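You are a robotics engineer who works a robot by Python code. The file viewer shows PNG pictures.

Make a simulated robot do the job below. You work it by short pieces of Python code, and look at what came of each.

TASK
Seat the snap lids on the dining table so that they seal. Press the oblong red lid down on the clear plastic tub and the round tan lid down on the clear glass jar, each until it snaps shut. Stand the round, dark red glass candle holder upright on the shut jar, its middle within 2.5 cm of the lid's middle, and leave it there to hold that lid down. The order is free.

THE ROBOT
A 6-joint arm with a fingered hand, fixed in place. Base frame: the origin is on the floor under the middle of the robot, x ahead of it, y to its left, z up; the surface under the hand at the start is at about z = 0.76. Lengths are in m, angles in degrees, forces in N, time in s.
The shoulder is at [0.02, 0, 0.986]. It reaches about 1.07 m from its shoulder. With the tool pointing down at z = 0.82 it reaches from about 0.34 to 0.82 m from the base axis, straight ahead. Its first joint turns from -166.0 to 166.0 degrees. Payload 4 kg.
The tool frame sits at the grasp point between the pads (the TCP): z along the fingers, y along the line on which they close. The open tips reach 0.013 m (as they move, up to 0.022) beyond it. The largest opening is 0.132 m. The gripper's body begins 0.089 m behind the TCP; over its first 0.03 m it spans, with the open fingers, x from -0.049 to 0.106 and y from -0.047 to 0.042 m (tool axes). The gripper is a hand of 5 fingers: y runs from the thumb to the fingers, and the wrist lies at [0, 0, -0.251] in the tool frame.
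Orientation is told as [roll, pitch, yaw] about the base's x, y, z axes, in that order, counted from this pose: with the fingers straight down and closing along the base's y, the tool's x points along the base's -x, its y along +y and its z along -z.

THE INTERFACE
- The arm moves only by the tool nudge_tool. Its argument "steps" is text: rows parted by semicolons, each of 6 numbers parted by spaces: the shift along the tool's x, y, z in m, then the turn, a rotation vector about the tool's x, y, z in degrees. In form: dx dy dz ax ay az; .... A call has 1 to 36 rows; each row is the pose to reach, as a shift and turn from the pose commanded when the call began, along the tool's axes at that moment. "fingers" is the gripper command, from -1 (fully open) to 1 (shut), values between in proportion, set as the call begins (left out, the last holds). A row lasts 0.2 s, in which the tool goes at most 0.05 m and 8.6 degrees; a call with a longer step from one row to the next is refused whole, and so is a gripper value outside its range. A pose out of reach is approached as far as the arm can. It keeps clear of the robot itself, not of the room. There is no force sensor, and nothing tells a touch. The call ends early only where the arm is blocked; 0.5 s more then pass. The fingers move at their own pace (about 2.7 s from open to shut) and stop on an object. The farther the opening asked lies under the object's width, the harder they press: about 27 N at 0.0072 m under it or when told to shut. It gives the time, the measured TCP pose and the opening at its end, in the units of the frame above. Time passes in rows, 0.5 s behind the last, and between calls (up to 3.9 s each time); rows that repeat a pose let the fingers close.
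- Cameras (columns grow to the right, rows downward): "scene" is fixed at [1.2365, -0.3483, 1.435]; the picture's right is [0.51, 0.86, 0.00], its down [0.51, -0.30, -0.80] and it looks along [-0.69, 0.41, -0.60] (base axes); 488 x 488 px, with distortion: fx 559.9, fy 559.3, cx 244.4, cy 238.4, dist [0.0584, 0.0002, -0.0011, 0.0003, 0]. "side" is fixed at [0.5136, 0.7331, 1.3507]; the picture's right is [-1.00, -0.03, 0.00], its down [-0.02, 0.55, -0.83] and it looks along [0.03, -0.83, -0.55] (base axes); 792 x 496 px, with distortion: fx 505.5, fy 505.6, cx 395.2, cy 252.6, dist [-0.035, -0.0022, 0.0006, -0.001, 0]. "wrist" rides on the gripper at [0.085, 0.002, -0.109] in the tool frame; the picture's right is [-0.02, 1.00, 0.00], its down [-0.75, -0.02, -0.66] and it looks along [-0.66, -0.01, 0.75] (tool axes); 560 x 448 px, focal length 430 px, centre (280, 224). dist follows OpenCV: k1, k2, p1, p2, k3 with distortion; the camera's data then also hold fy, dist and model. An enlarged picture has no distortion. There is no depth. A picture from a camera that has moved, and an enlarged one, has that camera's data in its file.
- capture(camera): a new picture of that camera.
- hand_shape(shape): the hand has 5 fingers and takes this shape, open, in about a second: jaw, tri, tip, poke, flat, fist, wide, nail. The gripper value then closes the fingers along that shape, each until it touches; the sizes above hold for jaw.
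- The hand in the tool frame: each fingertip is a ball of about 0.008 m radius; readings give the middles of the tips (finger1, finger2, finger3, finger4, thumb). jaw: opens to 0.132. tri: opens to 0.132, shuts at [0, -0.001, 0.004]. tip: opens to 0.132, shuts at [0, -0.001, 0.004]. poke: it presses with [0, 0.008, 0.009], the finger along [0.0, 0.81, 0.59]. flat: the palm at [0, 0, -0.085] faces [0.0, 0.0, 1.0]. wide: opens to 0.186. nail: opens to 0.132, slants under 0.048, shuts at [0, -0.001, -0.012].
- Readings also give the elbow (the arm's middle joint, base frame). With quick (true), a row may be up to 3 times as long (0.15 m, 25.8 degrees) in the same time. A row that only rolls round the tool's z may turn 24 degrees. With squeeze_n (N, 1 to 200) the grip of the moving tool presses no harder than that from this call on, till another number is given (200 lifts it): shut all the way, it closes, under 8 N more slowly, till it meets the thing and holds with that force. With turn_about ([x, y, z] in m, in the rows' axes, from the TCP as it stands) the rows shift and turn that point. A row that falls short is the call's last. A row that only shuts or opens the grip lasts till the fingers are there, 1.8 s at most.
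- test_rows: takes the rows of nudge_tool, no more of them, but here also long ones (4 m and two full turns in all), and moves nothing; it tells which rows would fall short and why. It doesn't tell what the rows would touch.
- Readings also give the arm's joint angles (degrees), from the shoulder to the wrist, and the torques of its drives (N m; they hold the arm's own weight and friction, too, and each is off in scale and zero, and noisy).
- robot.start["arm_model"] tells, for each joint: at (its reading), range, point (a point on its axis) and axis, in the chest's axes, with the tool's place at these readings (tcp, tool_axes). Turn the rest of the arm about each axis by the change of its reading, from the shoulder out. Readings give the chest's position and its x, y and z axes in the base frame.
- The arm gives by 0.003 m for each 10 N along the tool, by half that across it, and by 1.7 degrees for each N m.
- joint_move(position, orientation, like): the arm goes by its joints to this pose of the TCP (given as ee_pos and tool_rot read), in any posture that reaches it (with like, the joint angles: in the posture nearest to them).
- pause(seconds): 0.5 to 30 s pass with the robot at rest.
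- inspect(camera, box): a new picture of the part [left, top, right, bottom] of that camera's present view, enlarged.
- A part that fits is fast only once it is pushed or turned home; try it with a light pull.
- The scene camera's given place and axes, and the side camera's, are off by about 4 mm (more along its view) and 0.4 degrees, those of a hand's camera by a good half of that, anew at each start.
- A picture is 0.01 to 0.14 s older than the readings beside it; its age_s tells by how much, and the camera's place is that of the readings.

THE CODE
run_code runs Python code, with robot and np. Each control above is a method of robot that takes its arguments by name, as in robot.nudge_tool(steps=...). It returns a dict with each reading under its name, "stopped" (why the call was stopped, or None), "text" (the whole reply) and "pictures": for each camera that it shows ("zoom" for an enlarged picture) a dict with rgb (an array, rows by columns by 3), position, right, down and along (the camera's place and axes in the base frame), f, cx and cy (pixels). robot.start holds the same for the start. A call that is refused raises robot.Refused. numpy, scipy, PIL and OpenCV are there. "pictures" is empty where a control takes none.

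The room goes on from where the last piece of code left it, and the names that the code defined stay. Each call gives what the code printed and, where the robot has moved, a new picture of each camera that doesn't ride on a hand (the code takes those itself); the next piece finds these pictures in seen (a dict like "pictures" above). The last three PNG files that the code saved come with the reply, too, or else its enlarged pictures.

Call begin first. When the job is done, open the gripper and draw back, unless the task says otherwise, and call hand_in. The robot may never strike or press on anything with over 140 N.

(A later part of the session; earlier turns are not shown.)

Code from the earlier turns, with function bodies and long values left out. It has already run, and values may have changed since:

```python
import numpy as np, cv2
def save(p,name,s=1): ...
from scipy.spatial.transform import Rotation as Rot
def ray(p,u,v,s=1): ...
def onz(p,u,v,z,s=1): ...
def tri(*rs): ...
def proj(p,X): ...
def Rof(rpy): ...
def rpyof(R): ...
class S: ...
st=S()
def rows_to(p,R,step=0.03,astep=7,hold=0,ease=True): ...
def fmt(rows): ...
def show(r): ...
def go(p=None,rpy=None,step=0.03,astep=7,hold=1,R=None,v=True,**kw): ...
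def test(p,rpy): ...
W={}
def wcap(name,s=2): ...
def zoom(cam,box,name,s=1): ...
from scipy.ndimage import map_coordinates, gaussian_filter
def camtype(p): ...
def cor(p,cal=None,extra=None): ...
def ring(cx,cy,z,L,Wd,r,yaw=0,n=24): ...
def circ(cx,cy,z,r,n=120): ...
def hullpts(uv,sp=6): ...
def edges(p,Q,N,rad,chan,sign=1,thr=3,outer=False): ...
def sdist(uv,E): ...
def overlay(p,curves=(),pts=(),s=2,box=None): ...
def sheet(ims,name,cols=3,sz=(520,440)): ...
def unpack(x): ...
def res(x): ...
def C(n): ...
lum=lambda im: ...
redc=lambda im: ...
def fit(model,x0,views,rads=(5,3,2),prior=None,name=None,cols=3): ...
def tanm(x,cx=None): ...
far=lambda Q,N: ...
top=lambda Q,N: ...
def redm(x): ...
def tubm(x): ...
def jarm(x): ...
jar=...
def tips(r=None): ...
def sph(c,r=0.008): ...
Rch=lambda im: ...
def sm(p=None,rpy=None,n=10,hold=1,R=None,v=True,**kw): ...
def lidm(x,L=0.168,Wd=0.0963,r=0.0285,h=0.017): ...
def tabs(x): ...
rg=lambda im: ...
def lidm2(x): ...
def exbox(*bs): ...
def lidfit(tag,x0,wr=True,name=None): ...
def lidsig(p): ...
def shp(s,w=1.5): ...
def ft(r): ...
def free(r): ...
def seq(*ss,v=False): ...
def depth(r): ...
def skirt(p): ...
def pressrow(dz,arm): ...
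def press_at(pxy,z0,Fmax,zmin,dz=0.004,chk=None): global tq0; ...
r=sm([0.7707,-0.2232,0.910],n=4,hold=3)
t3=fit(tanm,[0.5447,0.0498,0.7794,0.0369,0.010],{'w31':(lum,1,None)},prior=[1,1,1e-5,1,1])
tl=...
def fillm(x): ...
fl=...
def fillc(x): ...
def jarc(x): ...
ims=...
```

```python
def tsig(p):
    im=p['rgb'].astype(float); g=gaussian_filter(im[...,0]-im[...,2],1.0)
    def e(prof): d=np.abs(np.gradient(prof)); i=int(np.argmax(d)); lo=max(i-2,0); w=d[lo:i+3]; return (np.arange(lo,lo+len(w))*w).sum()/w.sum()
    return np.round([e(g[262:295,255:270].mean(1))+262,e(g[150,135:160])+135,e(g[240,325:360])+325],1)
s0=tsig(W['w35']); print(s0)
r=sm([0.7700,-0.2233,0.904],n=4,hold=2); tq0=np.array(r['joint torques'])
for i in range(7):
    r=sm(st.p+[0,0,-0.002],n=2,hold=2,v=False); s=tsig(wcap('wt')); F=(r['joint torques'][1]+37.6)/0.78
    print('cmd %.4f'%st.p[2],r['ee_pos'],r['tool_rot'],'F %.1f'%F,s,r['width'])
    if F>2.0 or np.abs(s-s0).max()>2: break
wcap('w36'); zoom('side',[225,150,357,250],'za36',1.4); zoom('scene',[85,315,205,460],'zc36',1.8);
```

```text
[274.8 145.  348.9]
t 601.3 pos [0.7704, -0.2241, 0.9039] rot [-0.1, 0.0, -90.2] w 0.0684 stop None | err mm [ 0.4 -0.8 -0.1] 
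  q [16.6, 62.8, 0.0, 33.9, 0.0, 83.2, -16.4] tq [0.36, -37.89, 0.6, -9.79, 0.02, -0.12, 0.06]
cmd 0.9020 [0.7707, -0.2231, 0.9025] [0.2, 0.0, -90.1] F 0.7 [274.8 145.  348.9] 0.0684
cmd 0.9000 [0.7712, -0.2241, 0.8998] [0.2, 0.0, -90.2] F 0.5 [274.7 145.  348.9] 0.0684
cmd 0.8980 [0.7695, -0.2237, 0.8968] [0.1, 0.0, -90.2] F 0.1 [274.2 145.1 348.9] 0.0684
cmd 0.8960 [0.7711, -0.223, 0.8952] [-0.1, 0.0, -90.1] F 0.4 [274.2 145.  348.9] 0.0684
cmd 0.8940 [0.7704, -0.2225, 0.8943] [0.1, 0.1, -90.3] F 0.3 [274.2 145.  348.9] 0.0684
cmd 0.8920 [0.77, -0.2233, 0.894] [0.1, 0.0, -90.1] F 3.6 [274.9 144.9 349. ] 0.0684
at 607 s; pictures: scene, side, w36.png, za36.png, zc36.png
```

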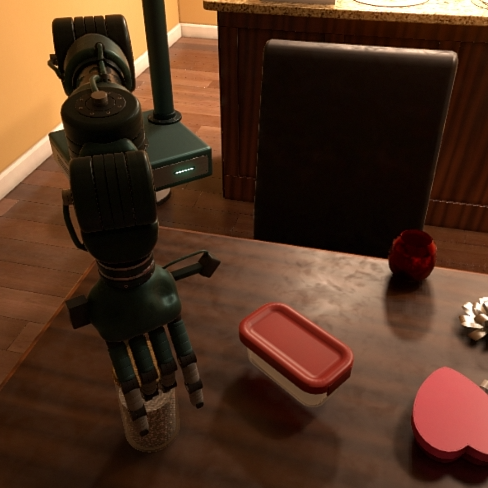

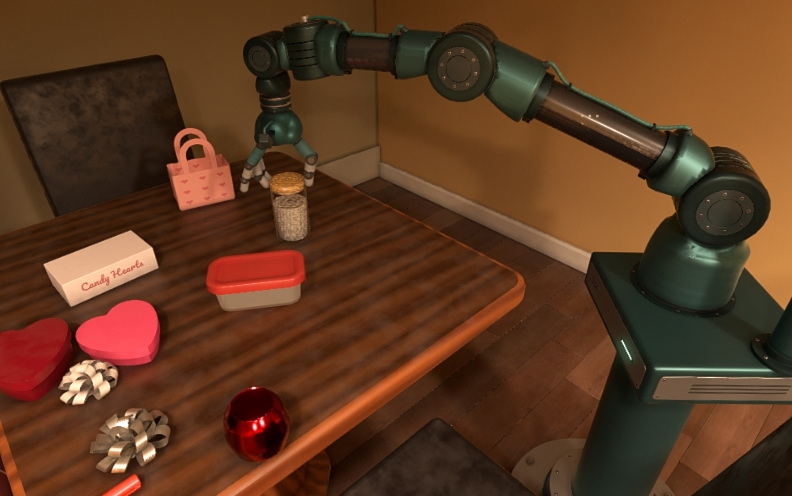

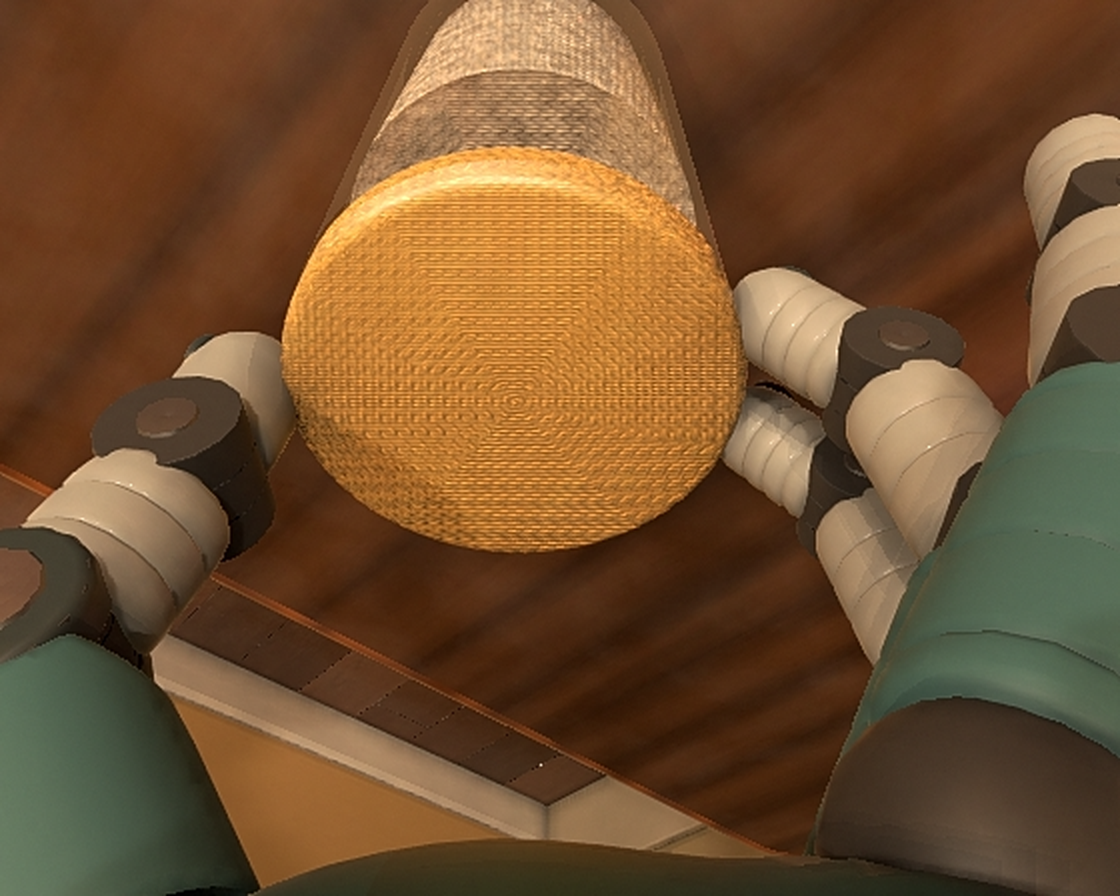

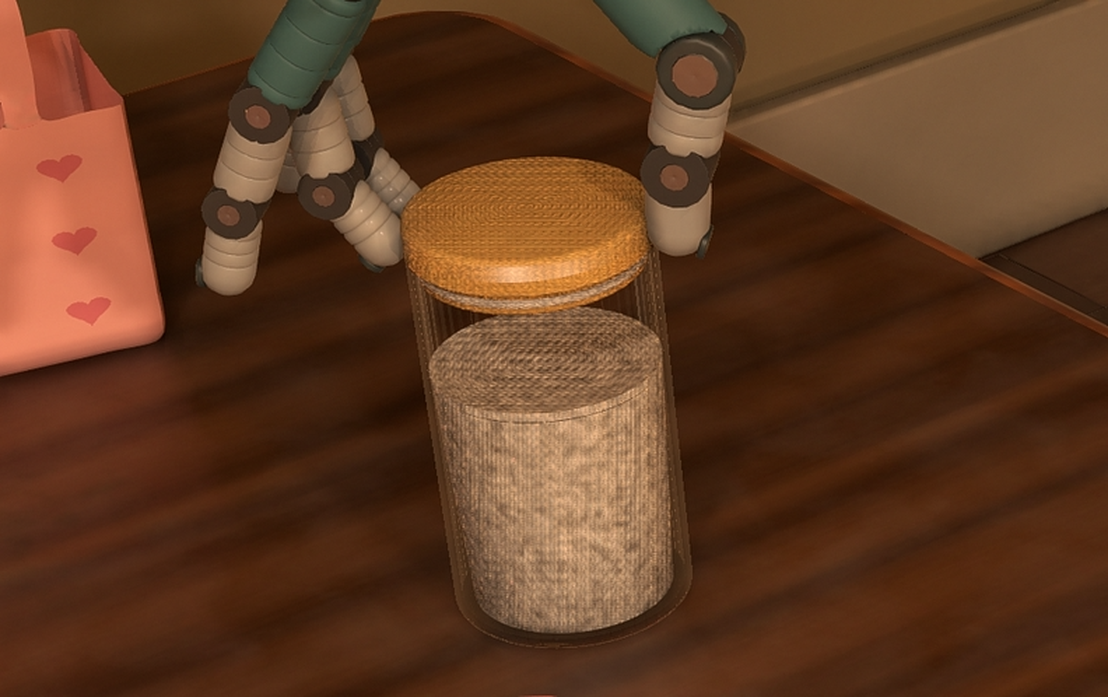

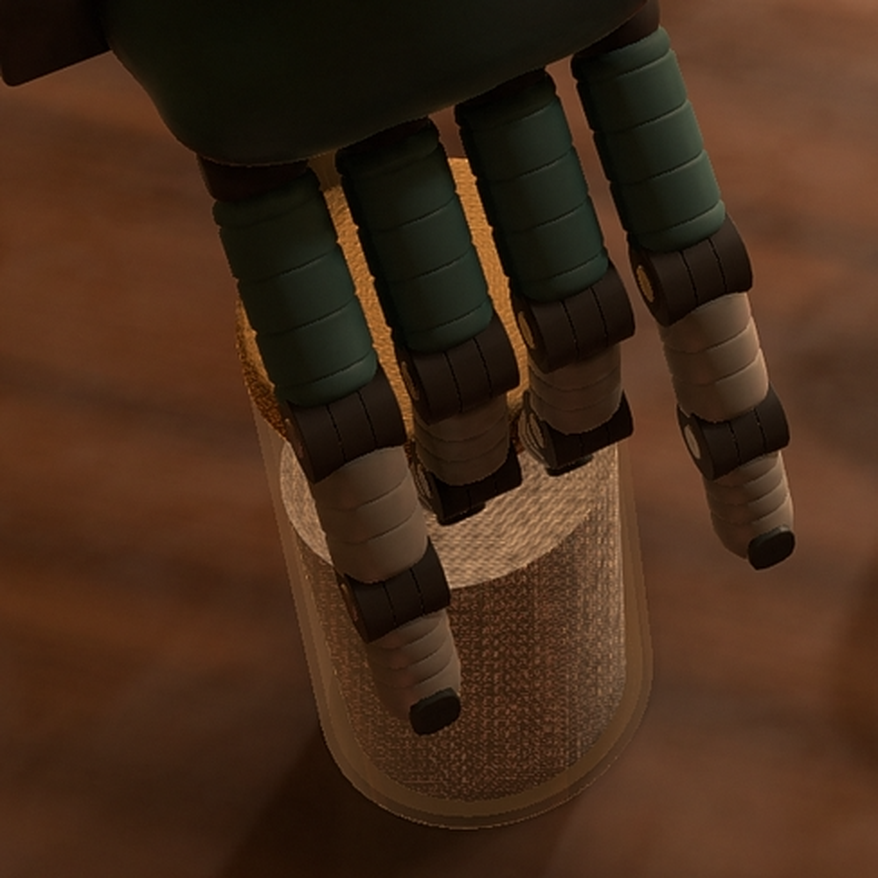

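```python
r=sm(st.p+[0,0,0.0015],n=2,hold=0,v=False)
r=sm(n=1,hold=5,fingers=-0.5); 
r=sm([0.7685,-0.2226,0.93],n=8,hold=0)
wcap('w37'); zoom('side',[225,150,357,250],'za37',1.4)
tb=lambda im:im[...,0]-im[...,2]
tl=fit(tanm,[0.7677,-0.2226,0.895,0.037,0.0105],{'w37':(tb,1,far),'za37':(tb,1,lambda Q,N:N[:,1]<-0.3)},prior=[1,1,1,1,1e-5])
r=sm(n=1,hold=10,fingers=0.66,squeeze_n=200); print(r['fingertips'])
def chk():
    p=zoom('side',[225,150,357,250],'zt',1.4); im=p['rgb'].astype(float); g=gaussian_filter(lum(im),1.0); out=[]
    for u in (345,375,400):
        d=-np.gradient(g[212:232,u-3:u+4].mean(1)); i=int(np.argmax(d)); lo=max(i-2,0); w=np.clip(d[lo:i+3],0,None); out.append(212+(np.arange(lo,lo+len(w))*w).sum()/w.sum())
    return np.round(out,1)
print(chk())
press_at([0.7677-0.002,-0.2226],0.913,50,0.876,dz=0.003,chk=chk)
```

```text
t 609.9 pos [0.7699, -0.2233, 0.8939] rot [0.1, 0.1, -90.1] w 0.0991 stop None | err mm [-0.1  0.   0.4] 
  q [16.6, 62.9, 0.0, 35.5, 0.0, 81.5, -16.4] tq [0.16, -36.96, 0.96, -9.65, 0.1, -0.05, 0.03]
t 611.9 pos [0.7672, -0.2227, 0.9311] rot [0.1, 0.1, -90.1] w 0.0991 stop None | err mm [-1.3 -0.1  1.1] 
  q [16.5, 62.3, 0.0, 30.8, -0.1, 86.8, -16.3] tq [-0.4, -36.16, 0.93, -9.49, 0.13, -0.06, 0.1]
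fit [ 0.7684 -0.2232  0.8948  0.0369  0.0105] {'w37': (63, 0.25), 'za37': (40, 0.25)}
t 616.0 pos [0.7672, -0.2227, 0.9307] rot [0.1, 0.1, -90.1] w 0.0229 stop None | err mm [-1.3 -0.1  0.7] 
  q [16.5, 62.3, 0.0, 30.8, -0.1, 86.8, -16.3] tq [-0.67, -36.37, 0.72, -9.73, 0.01, -0.02, 0.02]
[[0.0349, 0.1034, -0.0121], [0.0123, 0.0191, 0.0048], [-0.012, 0.0188, 0.005], [-0.0355, 0.1, -0.0093], [0.0003, -0.0209, 0.0031]]
[223.  219.4 215.9]
cmd 0.9100 [0.7654, -0.2222, 0.9109] F -0.4 [0.1, -0.1, -90.2] w 0.0229 f1 [ 0.1034 -0.0121] f2 [0.0191 0.0048] f3 [0.0188 0.005 ] th [-0.0209  0.0031] [223.1 219.4 216. ]
cmd 0.9070 [0.7653, -0.2218, 0.909] F 4.2 [0.1, -0.1, -90.1] w 0.0228 f1 [ 0.1034 -0.0121] f2 [0.0191 0.0048] f3 [0.0188 0.005 ] th [-0.0209  0.0031] [223.1 219.4 215.9]
cmd 0.9040 [0.7654, -0.222, 0.9095] F 10.3 [-0.1, -0.1, -90.2] w 0.0234 f1 [ 0.1034 -0.0121] f2 [0.0191 0.0048] f3 [0.0188 0.005 ] th [-0.0209  0.0031] [223.2 219.9 215.9]
cmd 0.9010 [0.7651, -0.2221, 0.9096] F 15.6 [-0.2, -0.1, -90.2] w 0.0222 f1 [ 0.1034 -0.0121] f2 [0.0191 0.0048] f3 [0.0198 0.0045] th [-0.0198  0.003 ] [223.2 219.9 216.1]
cmd 0.8980 [0.7653, -0.2221, 0.9094] F 20.7 [0.0, -0.2, -90.2] w 0.0233 f1 [ 0.1034 -0.0121] f2 [0.0191 0.0048] f3 [0.0189 0.0052] th [-0.0213  0.0031] [223.1 219.5 216.1]
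cmd 0.8950 [0.7656, -0.222, 0.9093] F 24.5 [-0.1, -0.1, -90.2] w 0.0233 f1 [ 0.1034 -0.0121] f2 [0.0191 0.0048] f3 [0.0189 0.0052] th [-0.0213  0.0031] [223.2 219.5 216.1]
cmd 0.8920 [0.7655, -0.2221, 0.9095] F 31.8 [0.0, -0.1, -90.2] w 0.0222 f1 [ 0.1034 -0.0121] f2 [0.0191 0.0048] f3 [0.0189 0.0052] th [-0.0213  0.0031] [223.2 219.5 216.2]
cmd 0.8890 [0.7655, -0.2221, 0.9095] F 37.4 [-0.2, -0.1, -90.2] w 0.0222 f1 [ 0.1034 -0.0121] f2 [0.0191 0.0048] f3 [0.0189 0.0052] th [-0.0213  0.0031] [223.2 219.9 216. ]
cmd 0.8860 [0.7657, -0.2221, 0.9094] F 43.3 [-0.2, -0.1, -90.2] w 0.0225 f1 [ 0.1034 -0.0121] f2 [0.0191 0.0048] f3 [0.0189 0.0052] th [-0.0213  0.0031] [223.2 219.5 216.1]
cmd 0.8830 [0.7659, -0.2221, 0.9094] F 48.2 [0.0, -0.1, -90.2] w 0.0222 f1 [ 0.1034 -0.0121] f2 [0.0191 0.0048] f3 [0.0189 0.0052] th [-0.0213  0.0031] [223.2 219.5 216.1]
cmd 0.8800 [0.7653, -0.2221, 0.9093] F 54.2 [0.2, -0.2, -90.2] w 0.0231 f1 [ 0.1034 -0.0121] f2 [0.0191 0.0048] f3 [0.0189 0.0052] th [-0.0213  0.0031] [223.3 220.  216.3]
at 631 s; pictures: scene, side, w37.png, za37.png, zt.png
```

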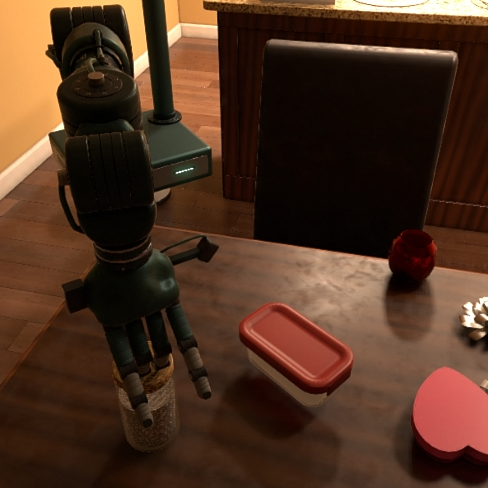

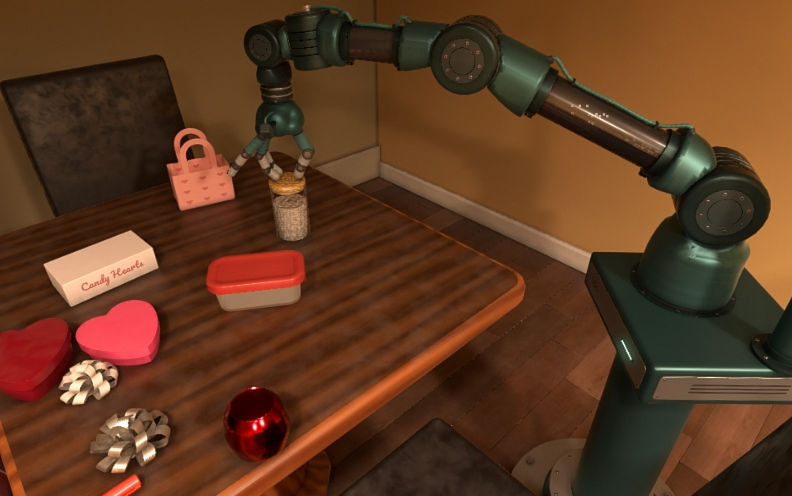

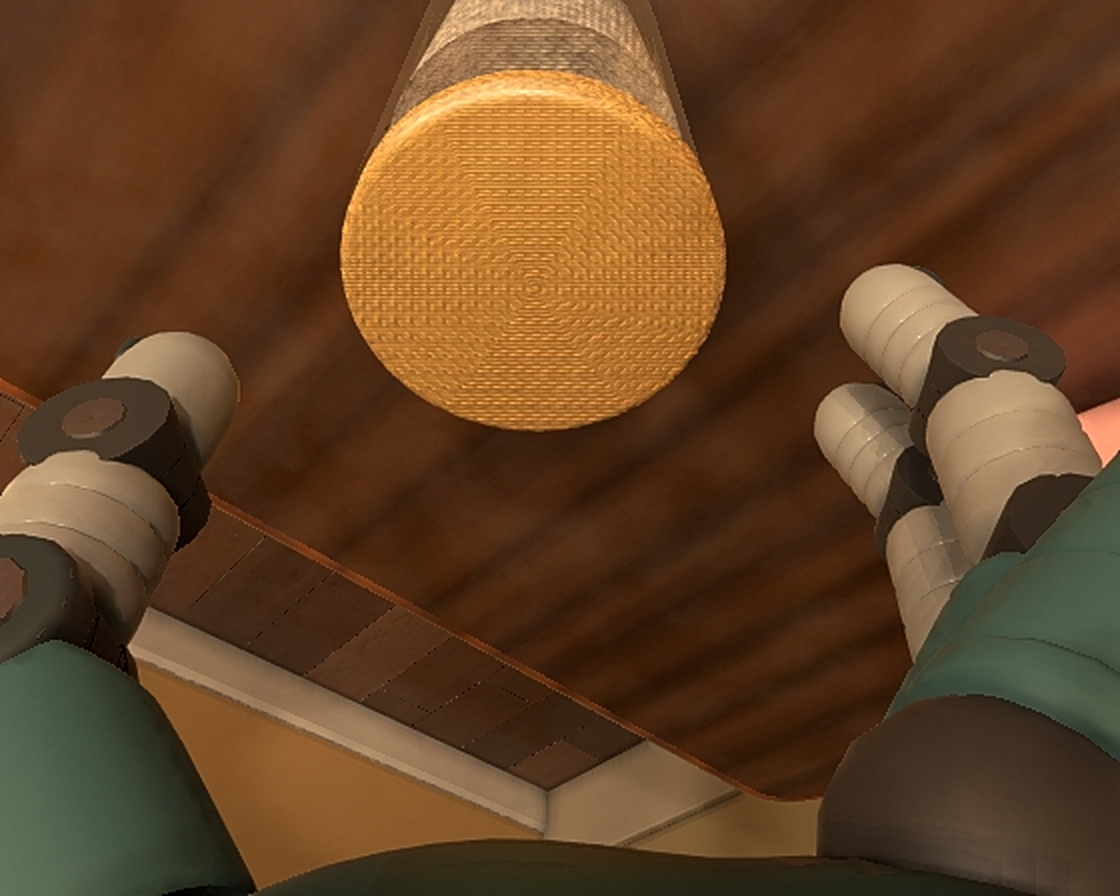

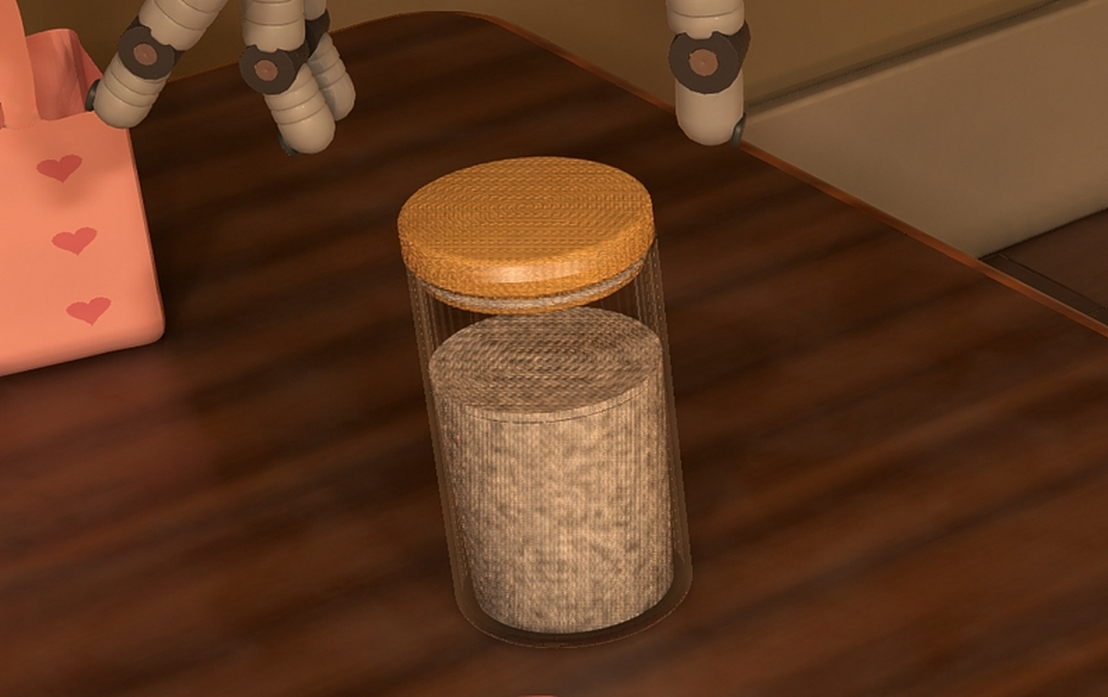

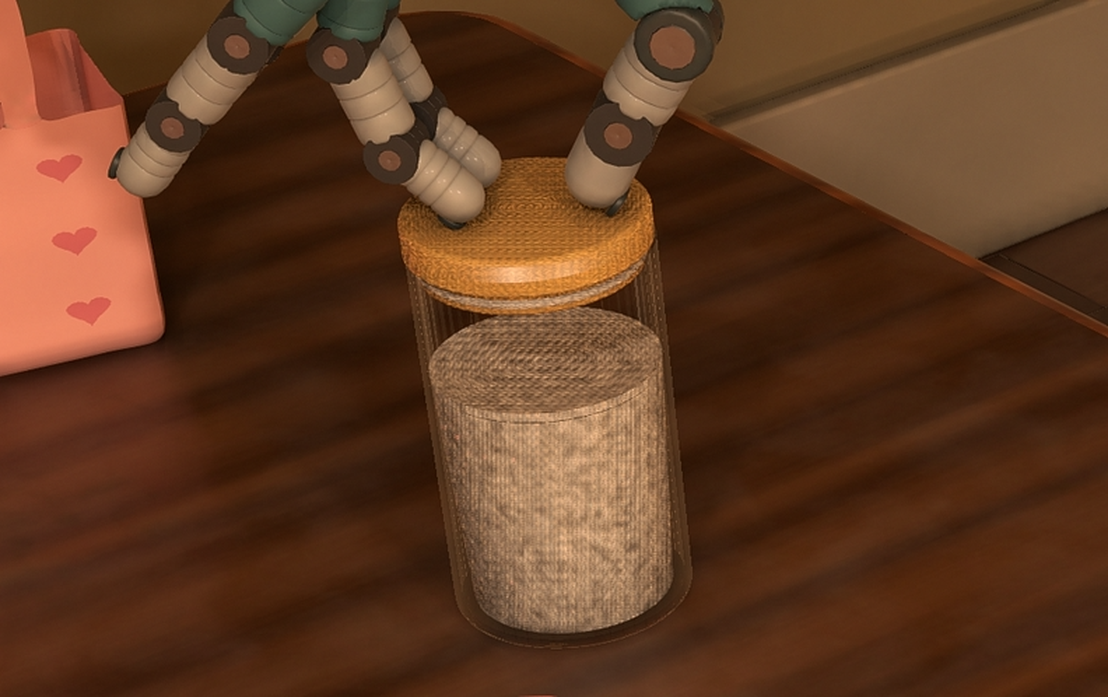

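```python
r=sm([0.7700,-0.2228,0.925],n=4,hold=0,v=False)
r=sm(n=1,hold=10,fingers=-0.45,v=False)
r=sm([0.7703,-0.2228,0.8945],n=8,hold=2)
r=sm(n=1,hold=14,fingers=1,squeeze_n=7); print(r['fingertips'])
zoom('side',[225,150,357,250],'zp0',1.4)
r=sm(st.p+[0,0,0.006],n=8,hold=3); print(r['fingertips'])
zoom('side',[225,150,357,250],'zp1',1.4); wcap('w38');
```

```text
t 638.1 pos [0.7705, -0.2226, 0.8928] rot [0.0, 0.0, -90.1] w 0.0939 stop None | err mm [ 0.2  0.2 -1.7] 
  q [16.6, 63.0, 0.0, 35.1, 0.0, 81.8, -16.4] tq [-0.06, -37.66, 0.59, -9.56, -0.06, -0.22, 0.04]
t 642.7 pos [0.7706, -0.2226, 0.8925] rot [0.1, 0.0, -90.1] w 0.0677 stop None | err mm [ 0.3  0.2 -2. ] 
  q [16.6, 63.0, 0.0, 35.3, -0.2, 81.6, -16.3] tq [-0.17, -37.87, 0.74, -10.06, 0.04, -0.19, -0.05]
[[0.0353, 0.0846, 0.0021], [0.0109, 0.0391, 0.005], [-0.0124, 0.0389, 0.0047], [-0.0352, 0.0777, 0.0033], [0.0002, -0.0481, 0.0029]]
t 645.0 pos [0.7695, -0.2223, 0.9001] rot [0.1, 0.0, -90.1] w 0.0677 stop None | err mm [-0.8  0.5 -0.4] 
  q [16.5, 62.9, 0.0, 34.5, 0.0, 82.6, -16.4] tq [0.67, -37.43, 0.63, -9.84, 0.01, -0.07, 0.09]
[[0.0353, 0.0846, 0.0021], [0.0109, 0.0391, 0.005], [-0.0124, 0.0389, 0.0047], [-0.0352, 0.0777, 0.0033], [0.0002, -0.0481, 0.0029]]
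at 645 s; pictures: scene, side, zp0.png, zp1.png, w38.png
```

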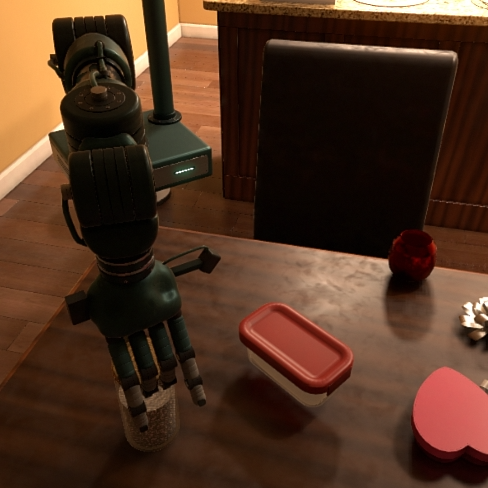

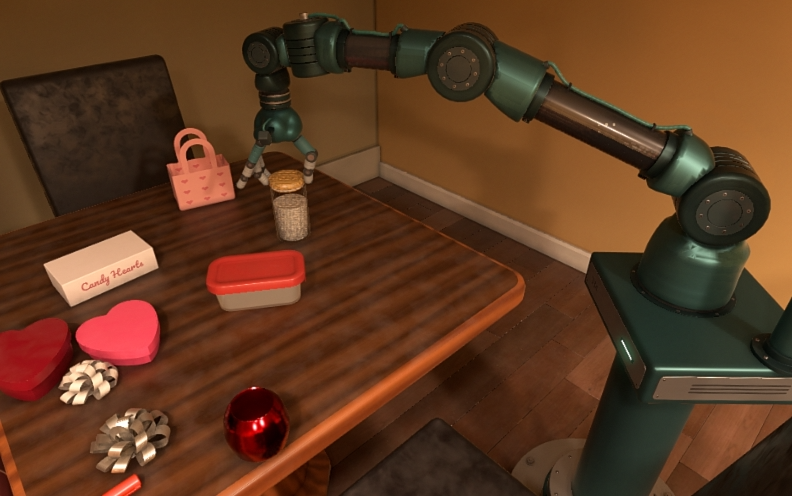

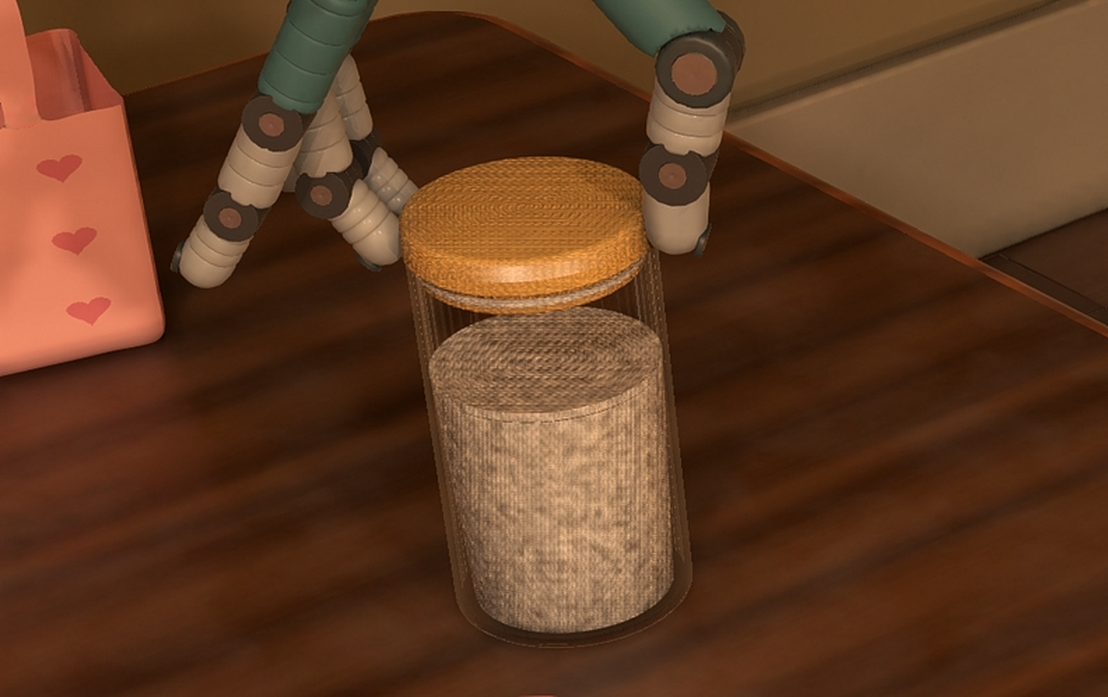

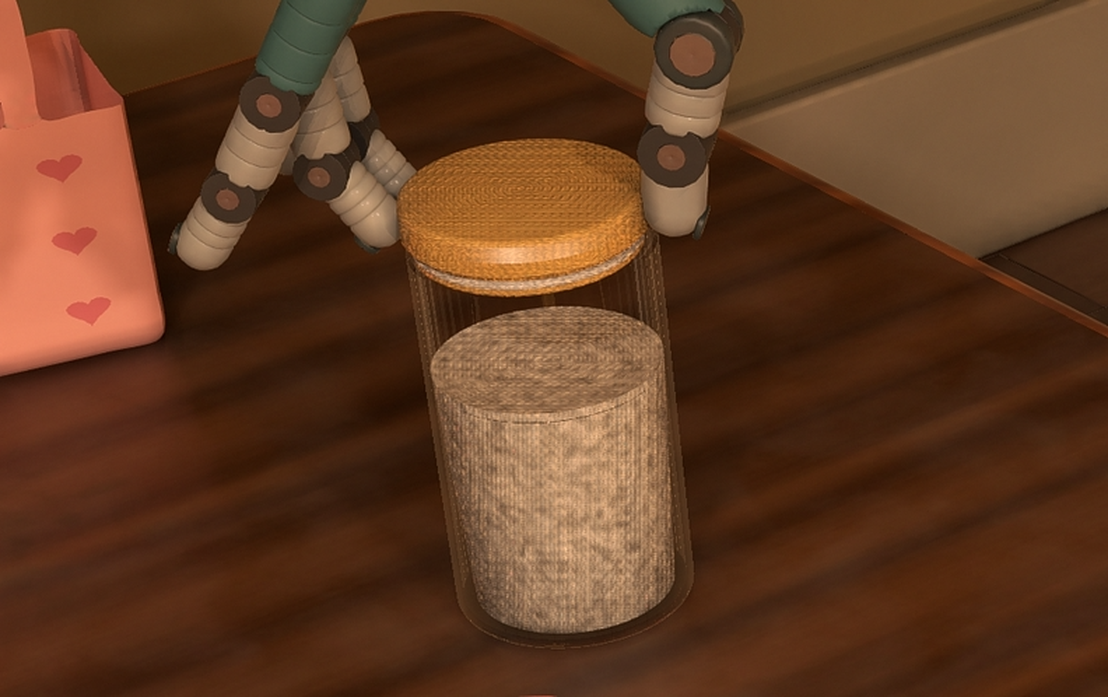

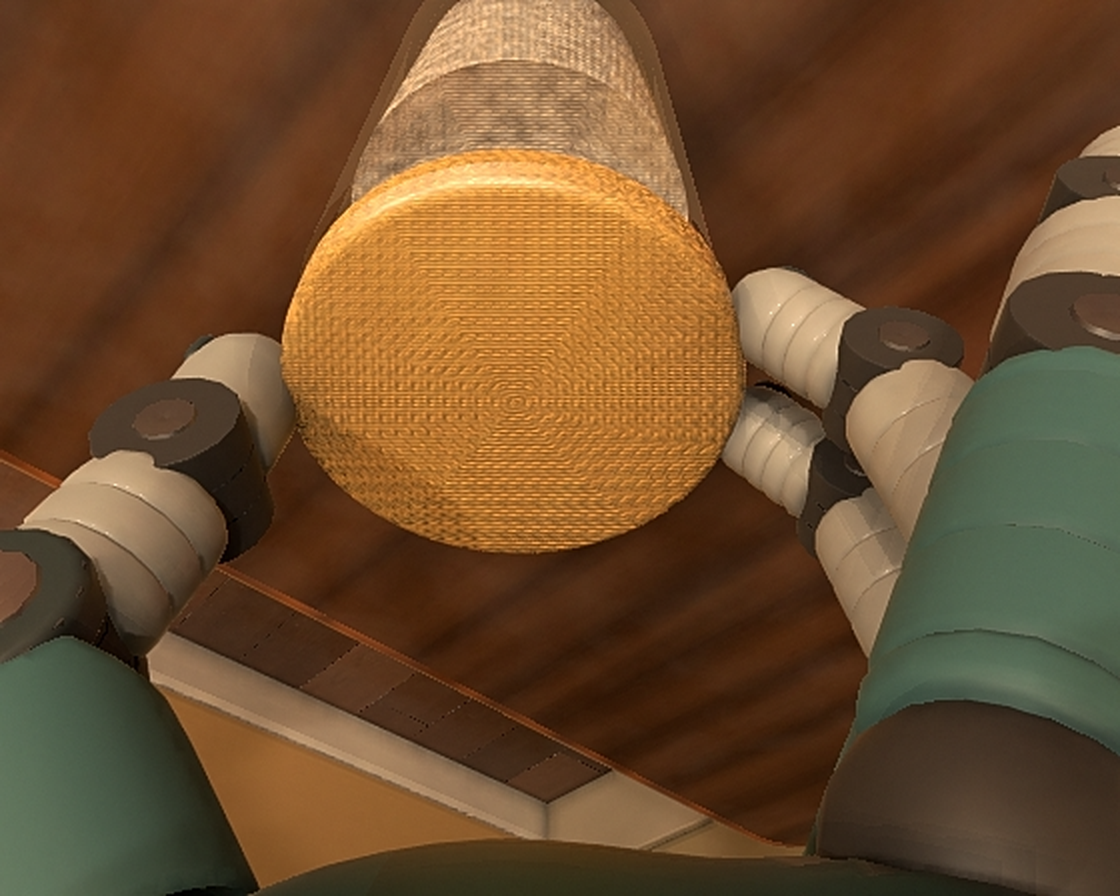

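```python
def jsig():
    p=zoom('side',[225,150,357,250],'zt',1.4); im=p['rgb'].astype(float); g=gaussian_filter(lum(im),0.8)
    def e(prof,sg): d=sg*np.gradient(prof); i=int(np.argmax(d)); lo=max(i-2,0); w=np.clip(d[lo:i+3],0,None); return (np.arange(lo,lo+len(w))*w).sum()/w.sum()
    top=e(g[88:125,375:392].mean(1),1)+88
    bot=e(g[432:458,398:414].mean(1),-1)+432
    left=e(g[262:272,298:314].mean(0),1)+298
    return np.array([top,bot,left])
def Fz(n=2):
    t=[st.last['joint torques'][1]]+[robot.pause(seconds=0.5)['joint torques'][1] for i in range(n)]
    return (np.mean(t)+37.5)/0.78
r=sm([0.7699,-0.2228,0.8935],n=8,hold=2); j0=jsig(); print(j0,Fz())
for i in range(6):
    r=sm(st.p+[0,0,0.0007],n=2,hold=1,v=False); print('cmd %.4f'%st.p[2],'F %.1f'%Fz(),'lid up, jar up, jar x (mm)',np.round((j0-jsig())/[2.0,2.0,2.3],2))
r=sm([0.7699,-0.2228,0.8935],n=6,hold=2)
```

```text
t 647.1 pos [0.7698, -0.2233, 0.8944] rot [0.1, 0.0, -90.1] w 0.0677 stop None | err mm [-0.1 -0.5  0.9] 
  q [16.5, 62.6, 0.0, 35.9, 0.0, 81.4, -16.3] tq [0.18, -36.7, 0.66, -9.89, 0.08, -0.05, 0.07]
[111.5766 451.6144 307.7961] 0.6495726495726509
cmd 0.8942 F 0.2 lid up, jar up, jar x (mm) [-0.08 -0.    0.  ]
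cmd 0.8949 F 0.2 lid up, jar up, jar x (mm) [ 0.87 -0.    0.01]
cmd 0.8956 F 0.7 lid up, jar up, jar x (mm) [ 1.92 -0.    0.02]
cmd 0.8963 F 0.1 lid up, jar up, jar x (mm) [ 1.94 -0.    0.03]
cmd 0.8970 F 0.7 lid up, jar up, jar x (mm) [2.89 0.   0.01]
cmd 0.8977 F 0.4 lid up, jar up, jar x (mm) [ 4.02 -0.01  0.02]
t 660.0 pos [0.7693, -0.2221, 0.893] rot [0.2, -0.1, -90.3] w 0.0677 stop None | err mm [-0.6  0.7 -0.5] 
  q [16.5, 62.6, 0.0, 36.1, -0.1, 81.2, -16.3] tq [0.2, -36.89, 0.94, -9.04, -0.04, -0.13, 0.04]
at 660 s; pictures: scene, side, zt.png
```

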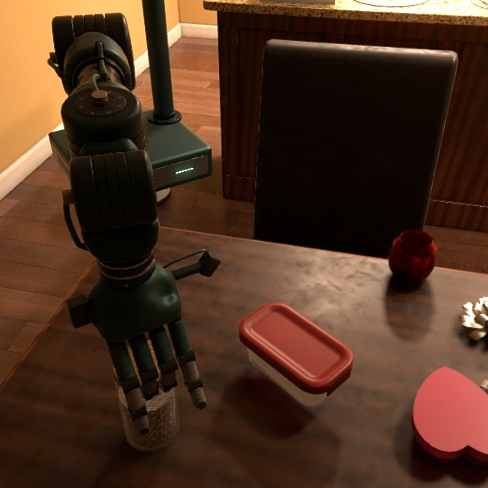

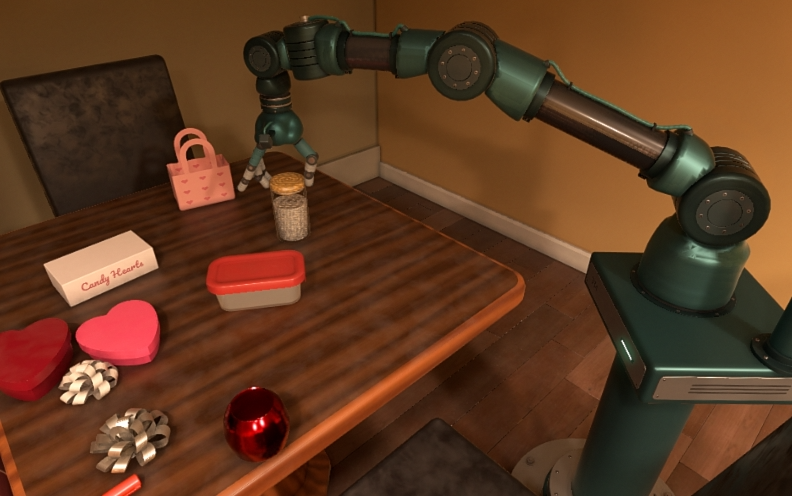

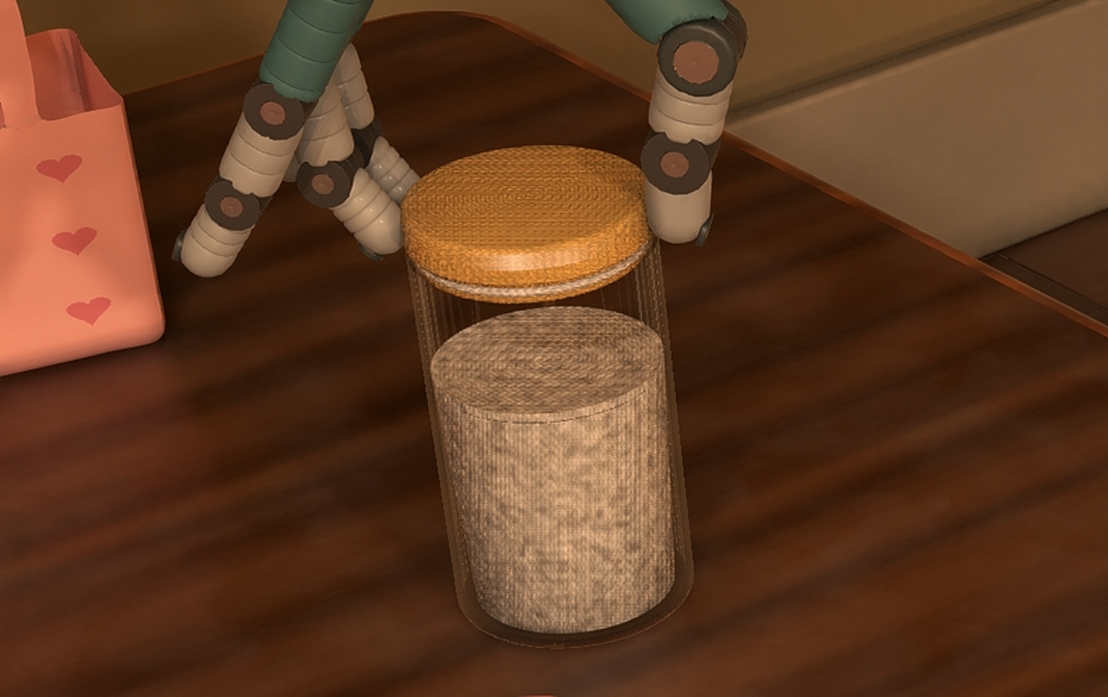

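```python
def jarpress(Fmax,zmin):
    sm(n=1,hold=5,fingers=-0.5,v=False)
    sm([0.7675,-0.2226,0.925],n=6,hold=0,v=False)
    sm(n=1,hold=10,fingers=0.66,squeeze_n=200,v=False)
    press_at([0.7672-0.002,-0.2226],0.913,Fmax,zmin,dz=0.004,chk=lambda:np.round(jsig(),1))
def regrip():
    sm([0.7697,-0.2228,0.925],n=4,hold=0,v=False)
    sm(n=1,hold=10,fingers=-0.45,v=False)
    sm([0.7697,-0.2228,0.8945],n=8,hold=2,v=False)
    r=sm(n=1,hold=14,fingers=1,squeeze_n=7); return r
jarpress(58,0.877)
regrip(); j0=jsig(); print(j0,Fz())
for i in range(6):
    r=sm(st.p+[0,0,0.0005],n=2,hold=1,v=False); F=Fz(); d=(j0-jsig())/[2.0,2.0,2.3]
    print('cmd %.4f'%st.p[2],'F %.1f'%F,'lid up, jar up, jar x (mm)',np.round(d,2))
    if F<-2.0 or d[0]>1.2: break
```

```text
cmd 0.9090 [0.7651, -0.2234, 0.9101] F -0.7 [0.1, 0.0, -90.2] w 0.0218 f1 [ 0.1019 -0.0117] f2 [0.0192 0.0045] f3 [0.0188 0.006 ] th [-0.0224  0.0028] [112.3 451.6 307.8]
cmd 0.9050 [0.7651, -0.2237, 0.9084] F 6.5 [0.1, -0.1, -90.2] w 0.0220 f1 [ 0.1019 -0.0117] f2 [0.0192 0.0045] f3 [0.0197 0.0053] th [-0.0206  0.0023] [112.5 451.8 308. ]
cmd 0.9010 [0.7652, -0.2236, 0.9085] F 15.7 [0.1, -0.1, -90.2] w 0.0227 f1 [ 0.1019 -0.0117] f2 [0.0192 0.0045] f3 [0.0197 0.0053] th [-0.0206  0.0023] [112.2 451.7 307.9]
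cmd 0.8970 [0.7651, -0.2237, 0.9083] F 22.8 [0.2, -0.1, -90.2] w 0.0234 f1 [ 0.1019 -0.0117] f2 [0.0192 0.0045] f3 [0.0197 0.0053] th [-0.0206  0.0023] [112.2 451.7 307.9]
cmd 0.8930 [0.7651, -0.2237, 0.9082] F 29.3 [0.2, -0.2, -90.2] w 0.0236 f1 [ 0.1019 -0.0117] f2 [0.0192 0.0045] f3 [0.0197 0.0053] th [-0.0206  0.0023] [112.3 451.7 307.9]
cmd 0.8890 [0.7653, -0.2237, 0.9081] F 37.6 [0.1, -0.2, -90.2] w 0.0239 f1 [ 0.1019 -0.0117] f2 [0.0192 0.0045] f3 [0.0185 0.0046] th [-0.0206  0.0023] [112.3 451.7 308. ]
cmd 0.8850 [0.7653, -0.2237, 0.9081] F 45.4 [0.1, -0.1, -90.2] w 0.0241 f1 [ 0.1019 -0.0117] f2 [0.0192 0.0045] f3 [0.0185 0.0046] th [-0.0206  0.0023] [112.3 451.7 307.9]
cmd 0.8810 [0.7656, -0.2237, 0.9086] F 52.8 [0.1, -0.2, -90.2] w 0.0208 f1 [ 0.1019 -0.0117] f2 [0.0192 0.0045] f3 [0.0189 0.0059] th [-0.0209  0.0027] [112.3 451.7 307.9]
cmd 0.8770 [0.7649, -0.2237, 0.9085] F 59.4 [0.2, -0.2, -90.2] w 0.0214 f1 [ 0.1019 -0.0117] f2 [0.0192 0.0045] f3 [0.02   0.0047] th [-0.0207  0.0025] [112.2 451.8 308. ]
t 692.5 pos [0.7705, -0.223, 0.8944] rot [-0.1, 0.0, -90.3] w 0.0685 stop None | err mm [ 0.8 -0.2 -0.1] 
  q [16.5, 62.7, 0.0, 35.8, 0.0, 81.5, -16.4] tq [0.01, -37.37, 0.59, -10.31, 0.03, -0.26, 0.03]
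[111.9301 451.6801 307.7386] 0.2350427350427399
cmd 0.8950 F 0.4 lid up, jar up, jar x (mm) [0.01 0.01 0.02]
cmd 0.8955 F 0.7 lid up, jar up, jar x (mm) [2.71 0.02 0.02]
at 698 s; pictures: scene, side, zt.png
```

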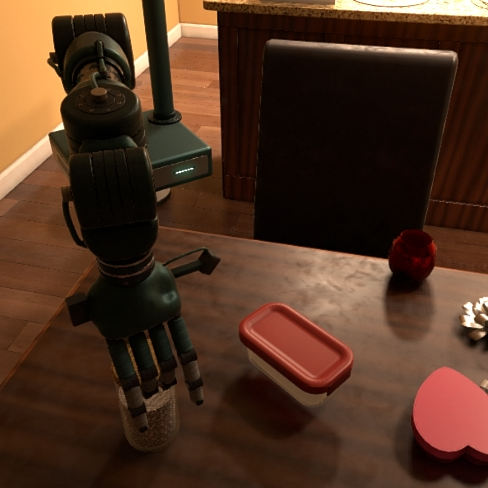

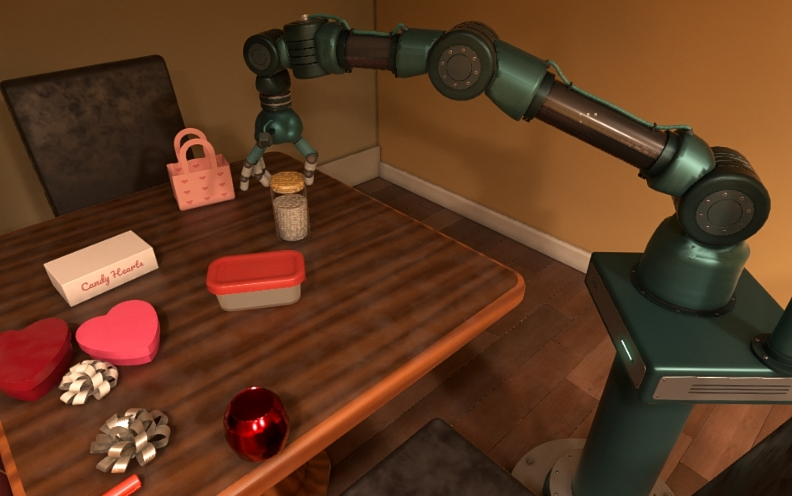

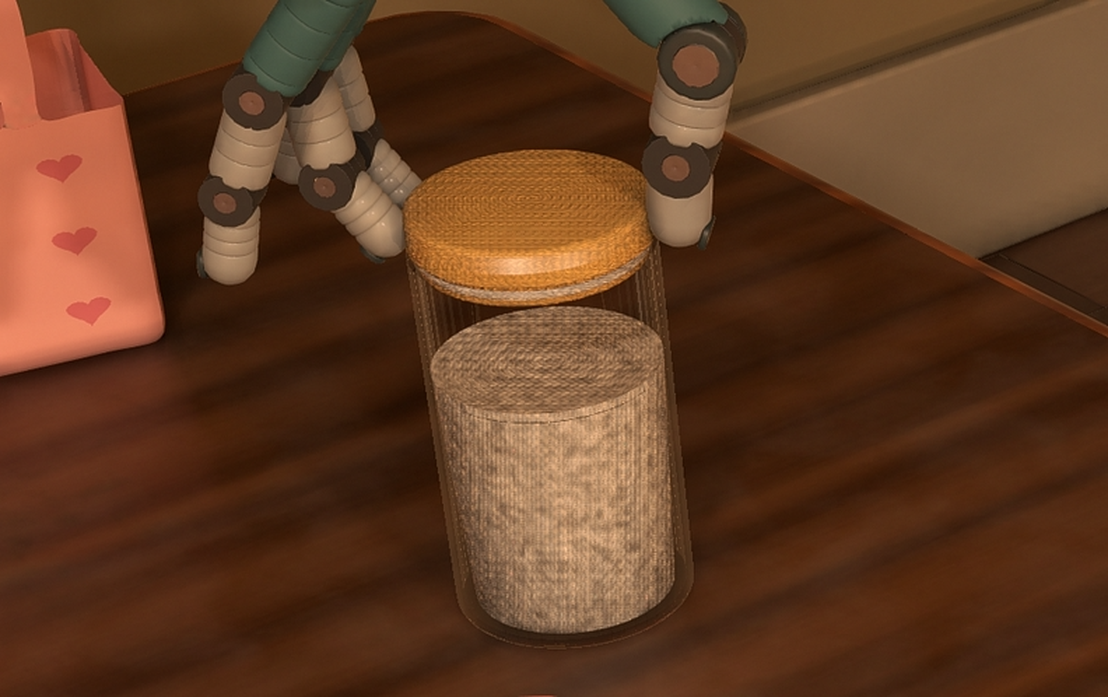

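```python
def jtex():
    p=zoom('side',[225,150,357,250],'zt',1.4); return p
def shift(a,b,box):
    x0,y0,x1,y1=box; f=lambda p:(gaussian_filter(lum(p['rgb'].astype(float)),1.2)-gaussian_filter(lum(p['rgb'].astype(float)),6)).astype(np.float32)
    A,B=f(a),f(b); m=cv2.matchTemplate(B[y0-8:y1+8,x0-25:x1+25],A[y0:y1,x0:x1],cv2.TM_CCOEFF_NORMED); _,v,_,l=cv2.minMaxLoc(m); return l[0]-25,l[1]-8,round(v,2)
JB=(360,315,440,420)
def twist(a):
    c=st.p+st.R@np.array([0,-0.0025,0]); Rz=Rot.from_euler('z',a,degrees=True).as_matrix()
    return sm(c+Rz@(st.p-c),R=Rz@st.R,n=8,hold=2,v=False)
r=sm([0.7697,-0.2228,0.8940],n=4,hold=2); print(Fz(),jsig())
a=jtex(); twist(8); b=jtex(); print('baseline jar shift',shift(a,b,JB),jsig()); twist(-8); c_=jtex(); print(shift(a,c_,JB),jsig())
jarpress(50,0.881)
regrip(); print(Fz(),jsig())
a=jtex(); twist(8); b=jtex(); print('pressed jar shift',shift(a,b,JB),jsig(),Fz()); twist(-8); c_=jtex(); print(shift(a,c_,JB),jsig(),Fz())
sheet([a['rgb'][80:480,250:540],b['rgb'][80:480,250:540],c_['rgb'][80:480,250:540]],'o1.png',sz=(580,800))
```

```text
t 698.9 pos [0.7695, -0.2226, 0.8947] rot [0.2, -0.1, -90.1] w 0.0686 stop None | err mm [-0.2  0.2  0.7] 
  q [16.6, 62.6, 0.0, 35.9, 0.0, 81.4, -16.4] tq [-0.26, -37.21, 0.83, -9.69, 0.03, -0.06, -0.01]
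0.16666666666666993 [111.4579 451.6388 307.728 ]
baseline jar shift (0, 0, 1.0) [111.4472 451.6439 307.7553]
(0, 0, 1.0) [111.8019 451.6333 307.7406]
cmd 0.9090 [0.7653, -0.2235, 0.9093] F 0.7 [-0.1, 0.0, -90.0] w 0.0240 f1 [ 0.1029 -0.0128] f2 [0.0192 0.0051] f3 [0.0181 0.0046] th [-0.0221  0.0028] [111.7 451.6 307.8]
cmd 0.9050 [0.7648, -0.2235, 0.9089] F 8.0 [-0.2, 0.0, -90.0] w 0.0238 f1 [ 0.1029 -0.0128] f2 [0.0192 0.0051] f3 [0.0181 0.0046] th [-0.021  0.003] [111.7 451.6 307.8]
cmd 0.9010 [0.764, -0.2219, 0.9082] F 13.6 [-0.2, -0.1, -90.1] w 0.0232 f1 [ 0.1029 -0.0128] f2 [0.0192 0.0051] f3 [0.0181 0.0046] th [-0.021  0.003] [112.  451.9 307.5]
cmd 0.8970 [0.7642, -0.2218, 0.9083] F 22.5 [0.0, -0.2, -90.1] w 0.0224 f1 [ 0.1029 -0.0128] f2 [0.0192 0.0051] f3 [0.0181 0.0046] th [-0.021  0.003] [112.1 451.9 307.5]
cmd 0.8930 [0.764, -0.2218, 0.9082] F 31.1 [0.0, -0.3, -90.0] w 0.0233 f1 [ 0.1029 -0.0128] f2 [0.0192 0.0051] f3 [0.0181 0.0046] th [-0.021  0.003] [112.1 451.9 307.5]
cmd 0.8890 [0.7639, -0.2217, 0.9081] F 38.7 [0.0, -0.3, -90.0] w 0.0228 f1 [ 0.1029 -0.0128] f2 [0.0192 0.0051] f3 [0.0181 0.0046] th [-0.021  0.003] [112.1 451.9 307.5]
cmd 0.8850 [0.764, -0.2218, 0.9081] F 45.1 [0.1, -0.2, -90.1] w 0.0228 f1 [ 0.1029 -0.0128] f2 [0.0192 0.0051] f3 [0.0181 0.0046] th [-0.021  0.003] [112.1 451.9 307.5]
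cmd 0.8810 [0.7639, -0.2217, 0.9081] F 53.4 [0.0, -0.2, -90.1] w 0.0227 f1 [ 0.1029 -0.0128] f2 [0.0192 0.0051] f3 [0.0181 0.0046] th [-0.021  0.003] [112.1 451.9 307.5]
t 736.4 pos [0.7695, -0.2229, 0.8951] rot [0.0, -0.1, -90.0] w 0.0666 stop None | err mm [-0.2 -0.1  0.6] 
  q [16.5, 62.9, 0.0, 35.3, 0.1, 81.8, -16.6] tq [0.09, -37.64, 0.82, -10.35, 0.04, -0.27, 0.01]
-0.1410256410256494 [112.7304 451.808  307.8936]
pressed jar shift (11, -1, 0.74) [112.4992 451.7136 308.6891] 1.1068376068376113
(1, 0, 0.93) [112.9611 452.5209 308.5237] 0.41025641025641063
at 744 s; pictures: scene, side, zt.png, o1.png
```

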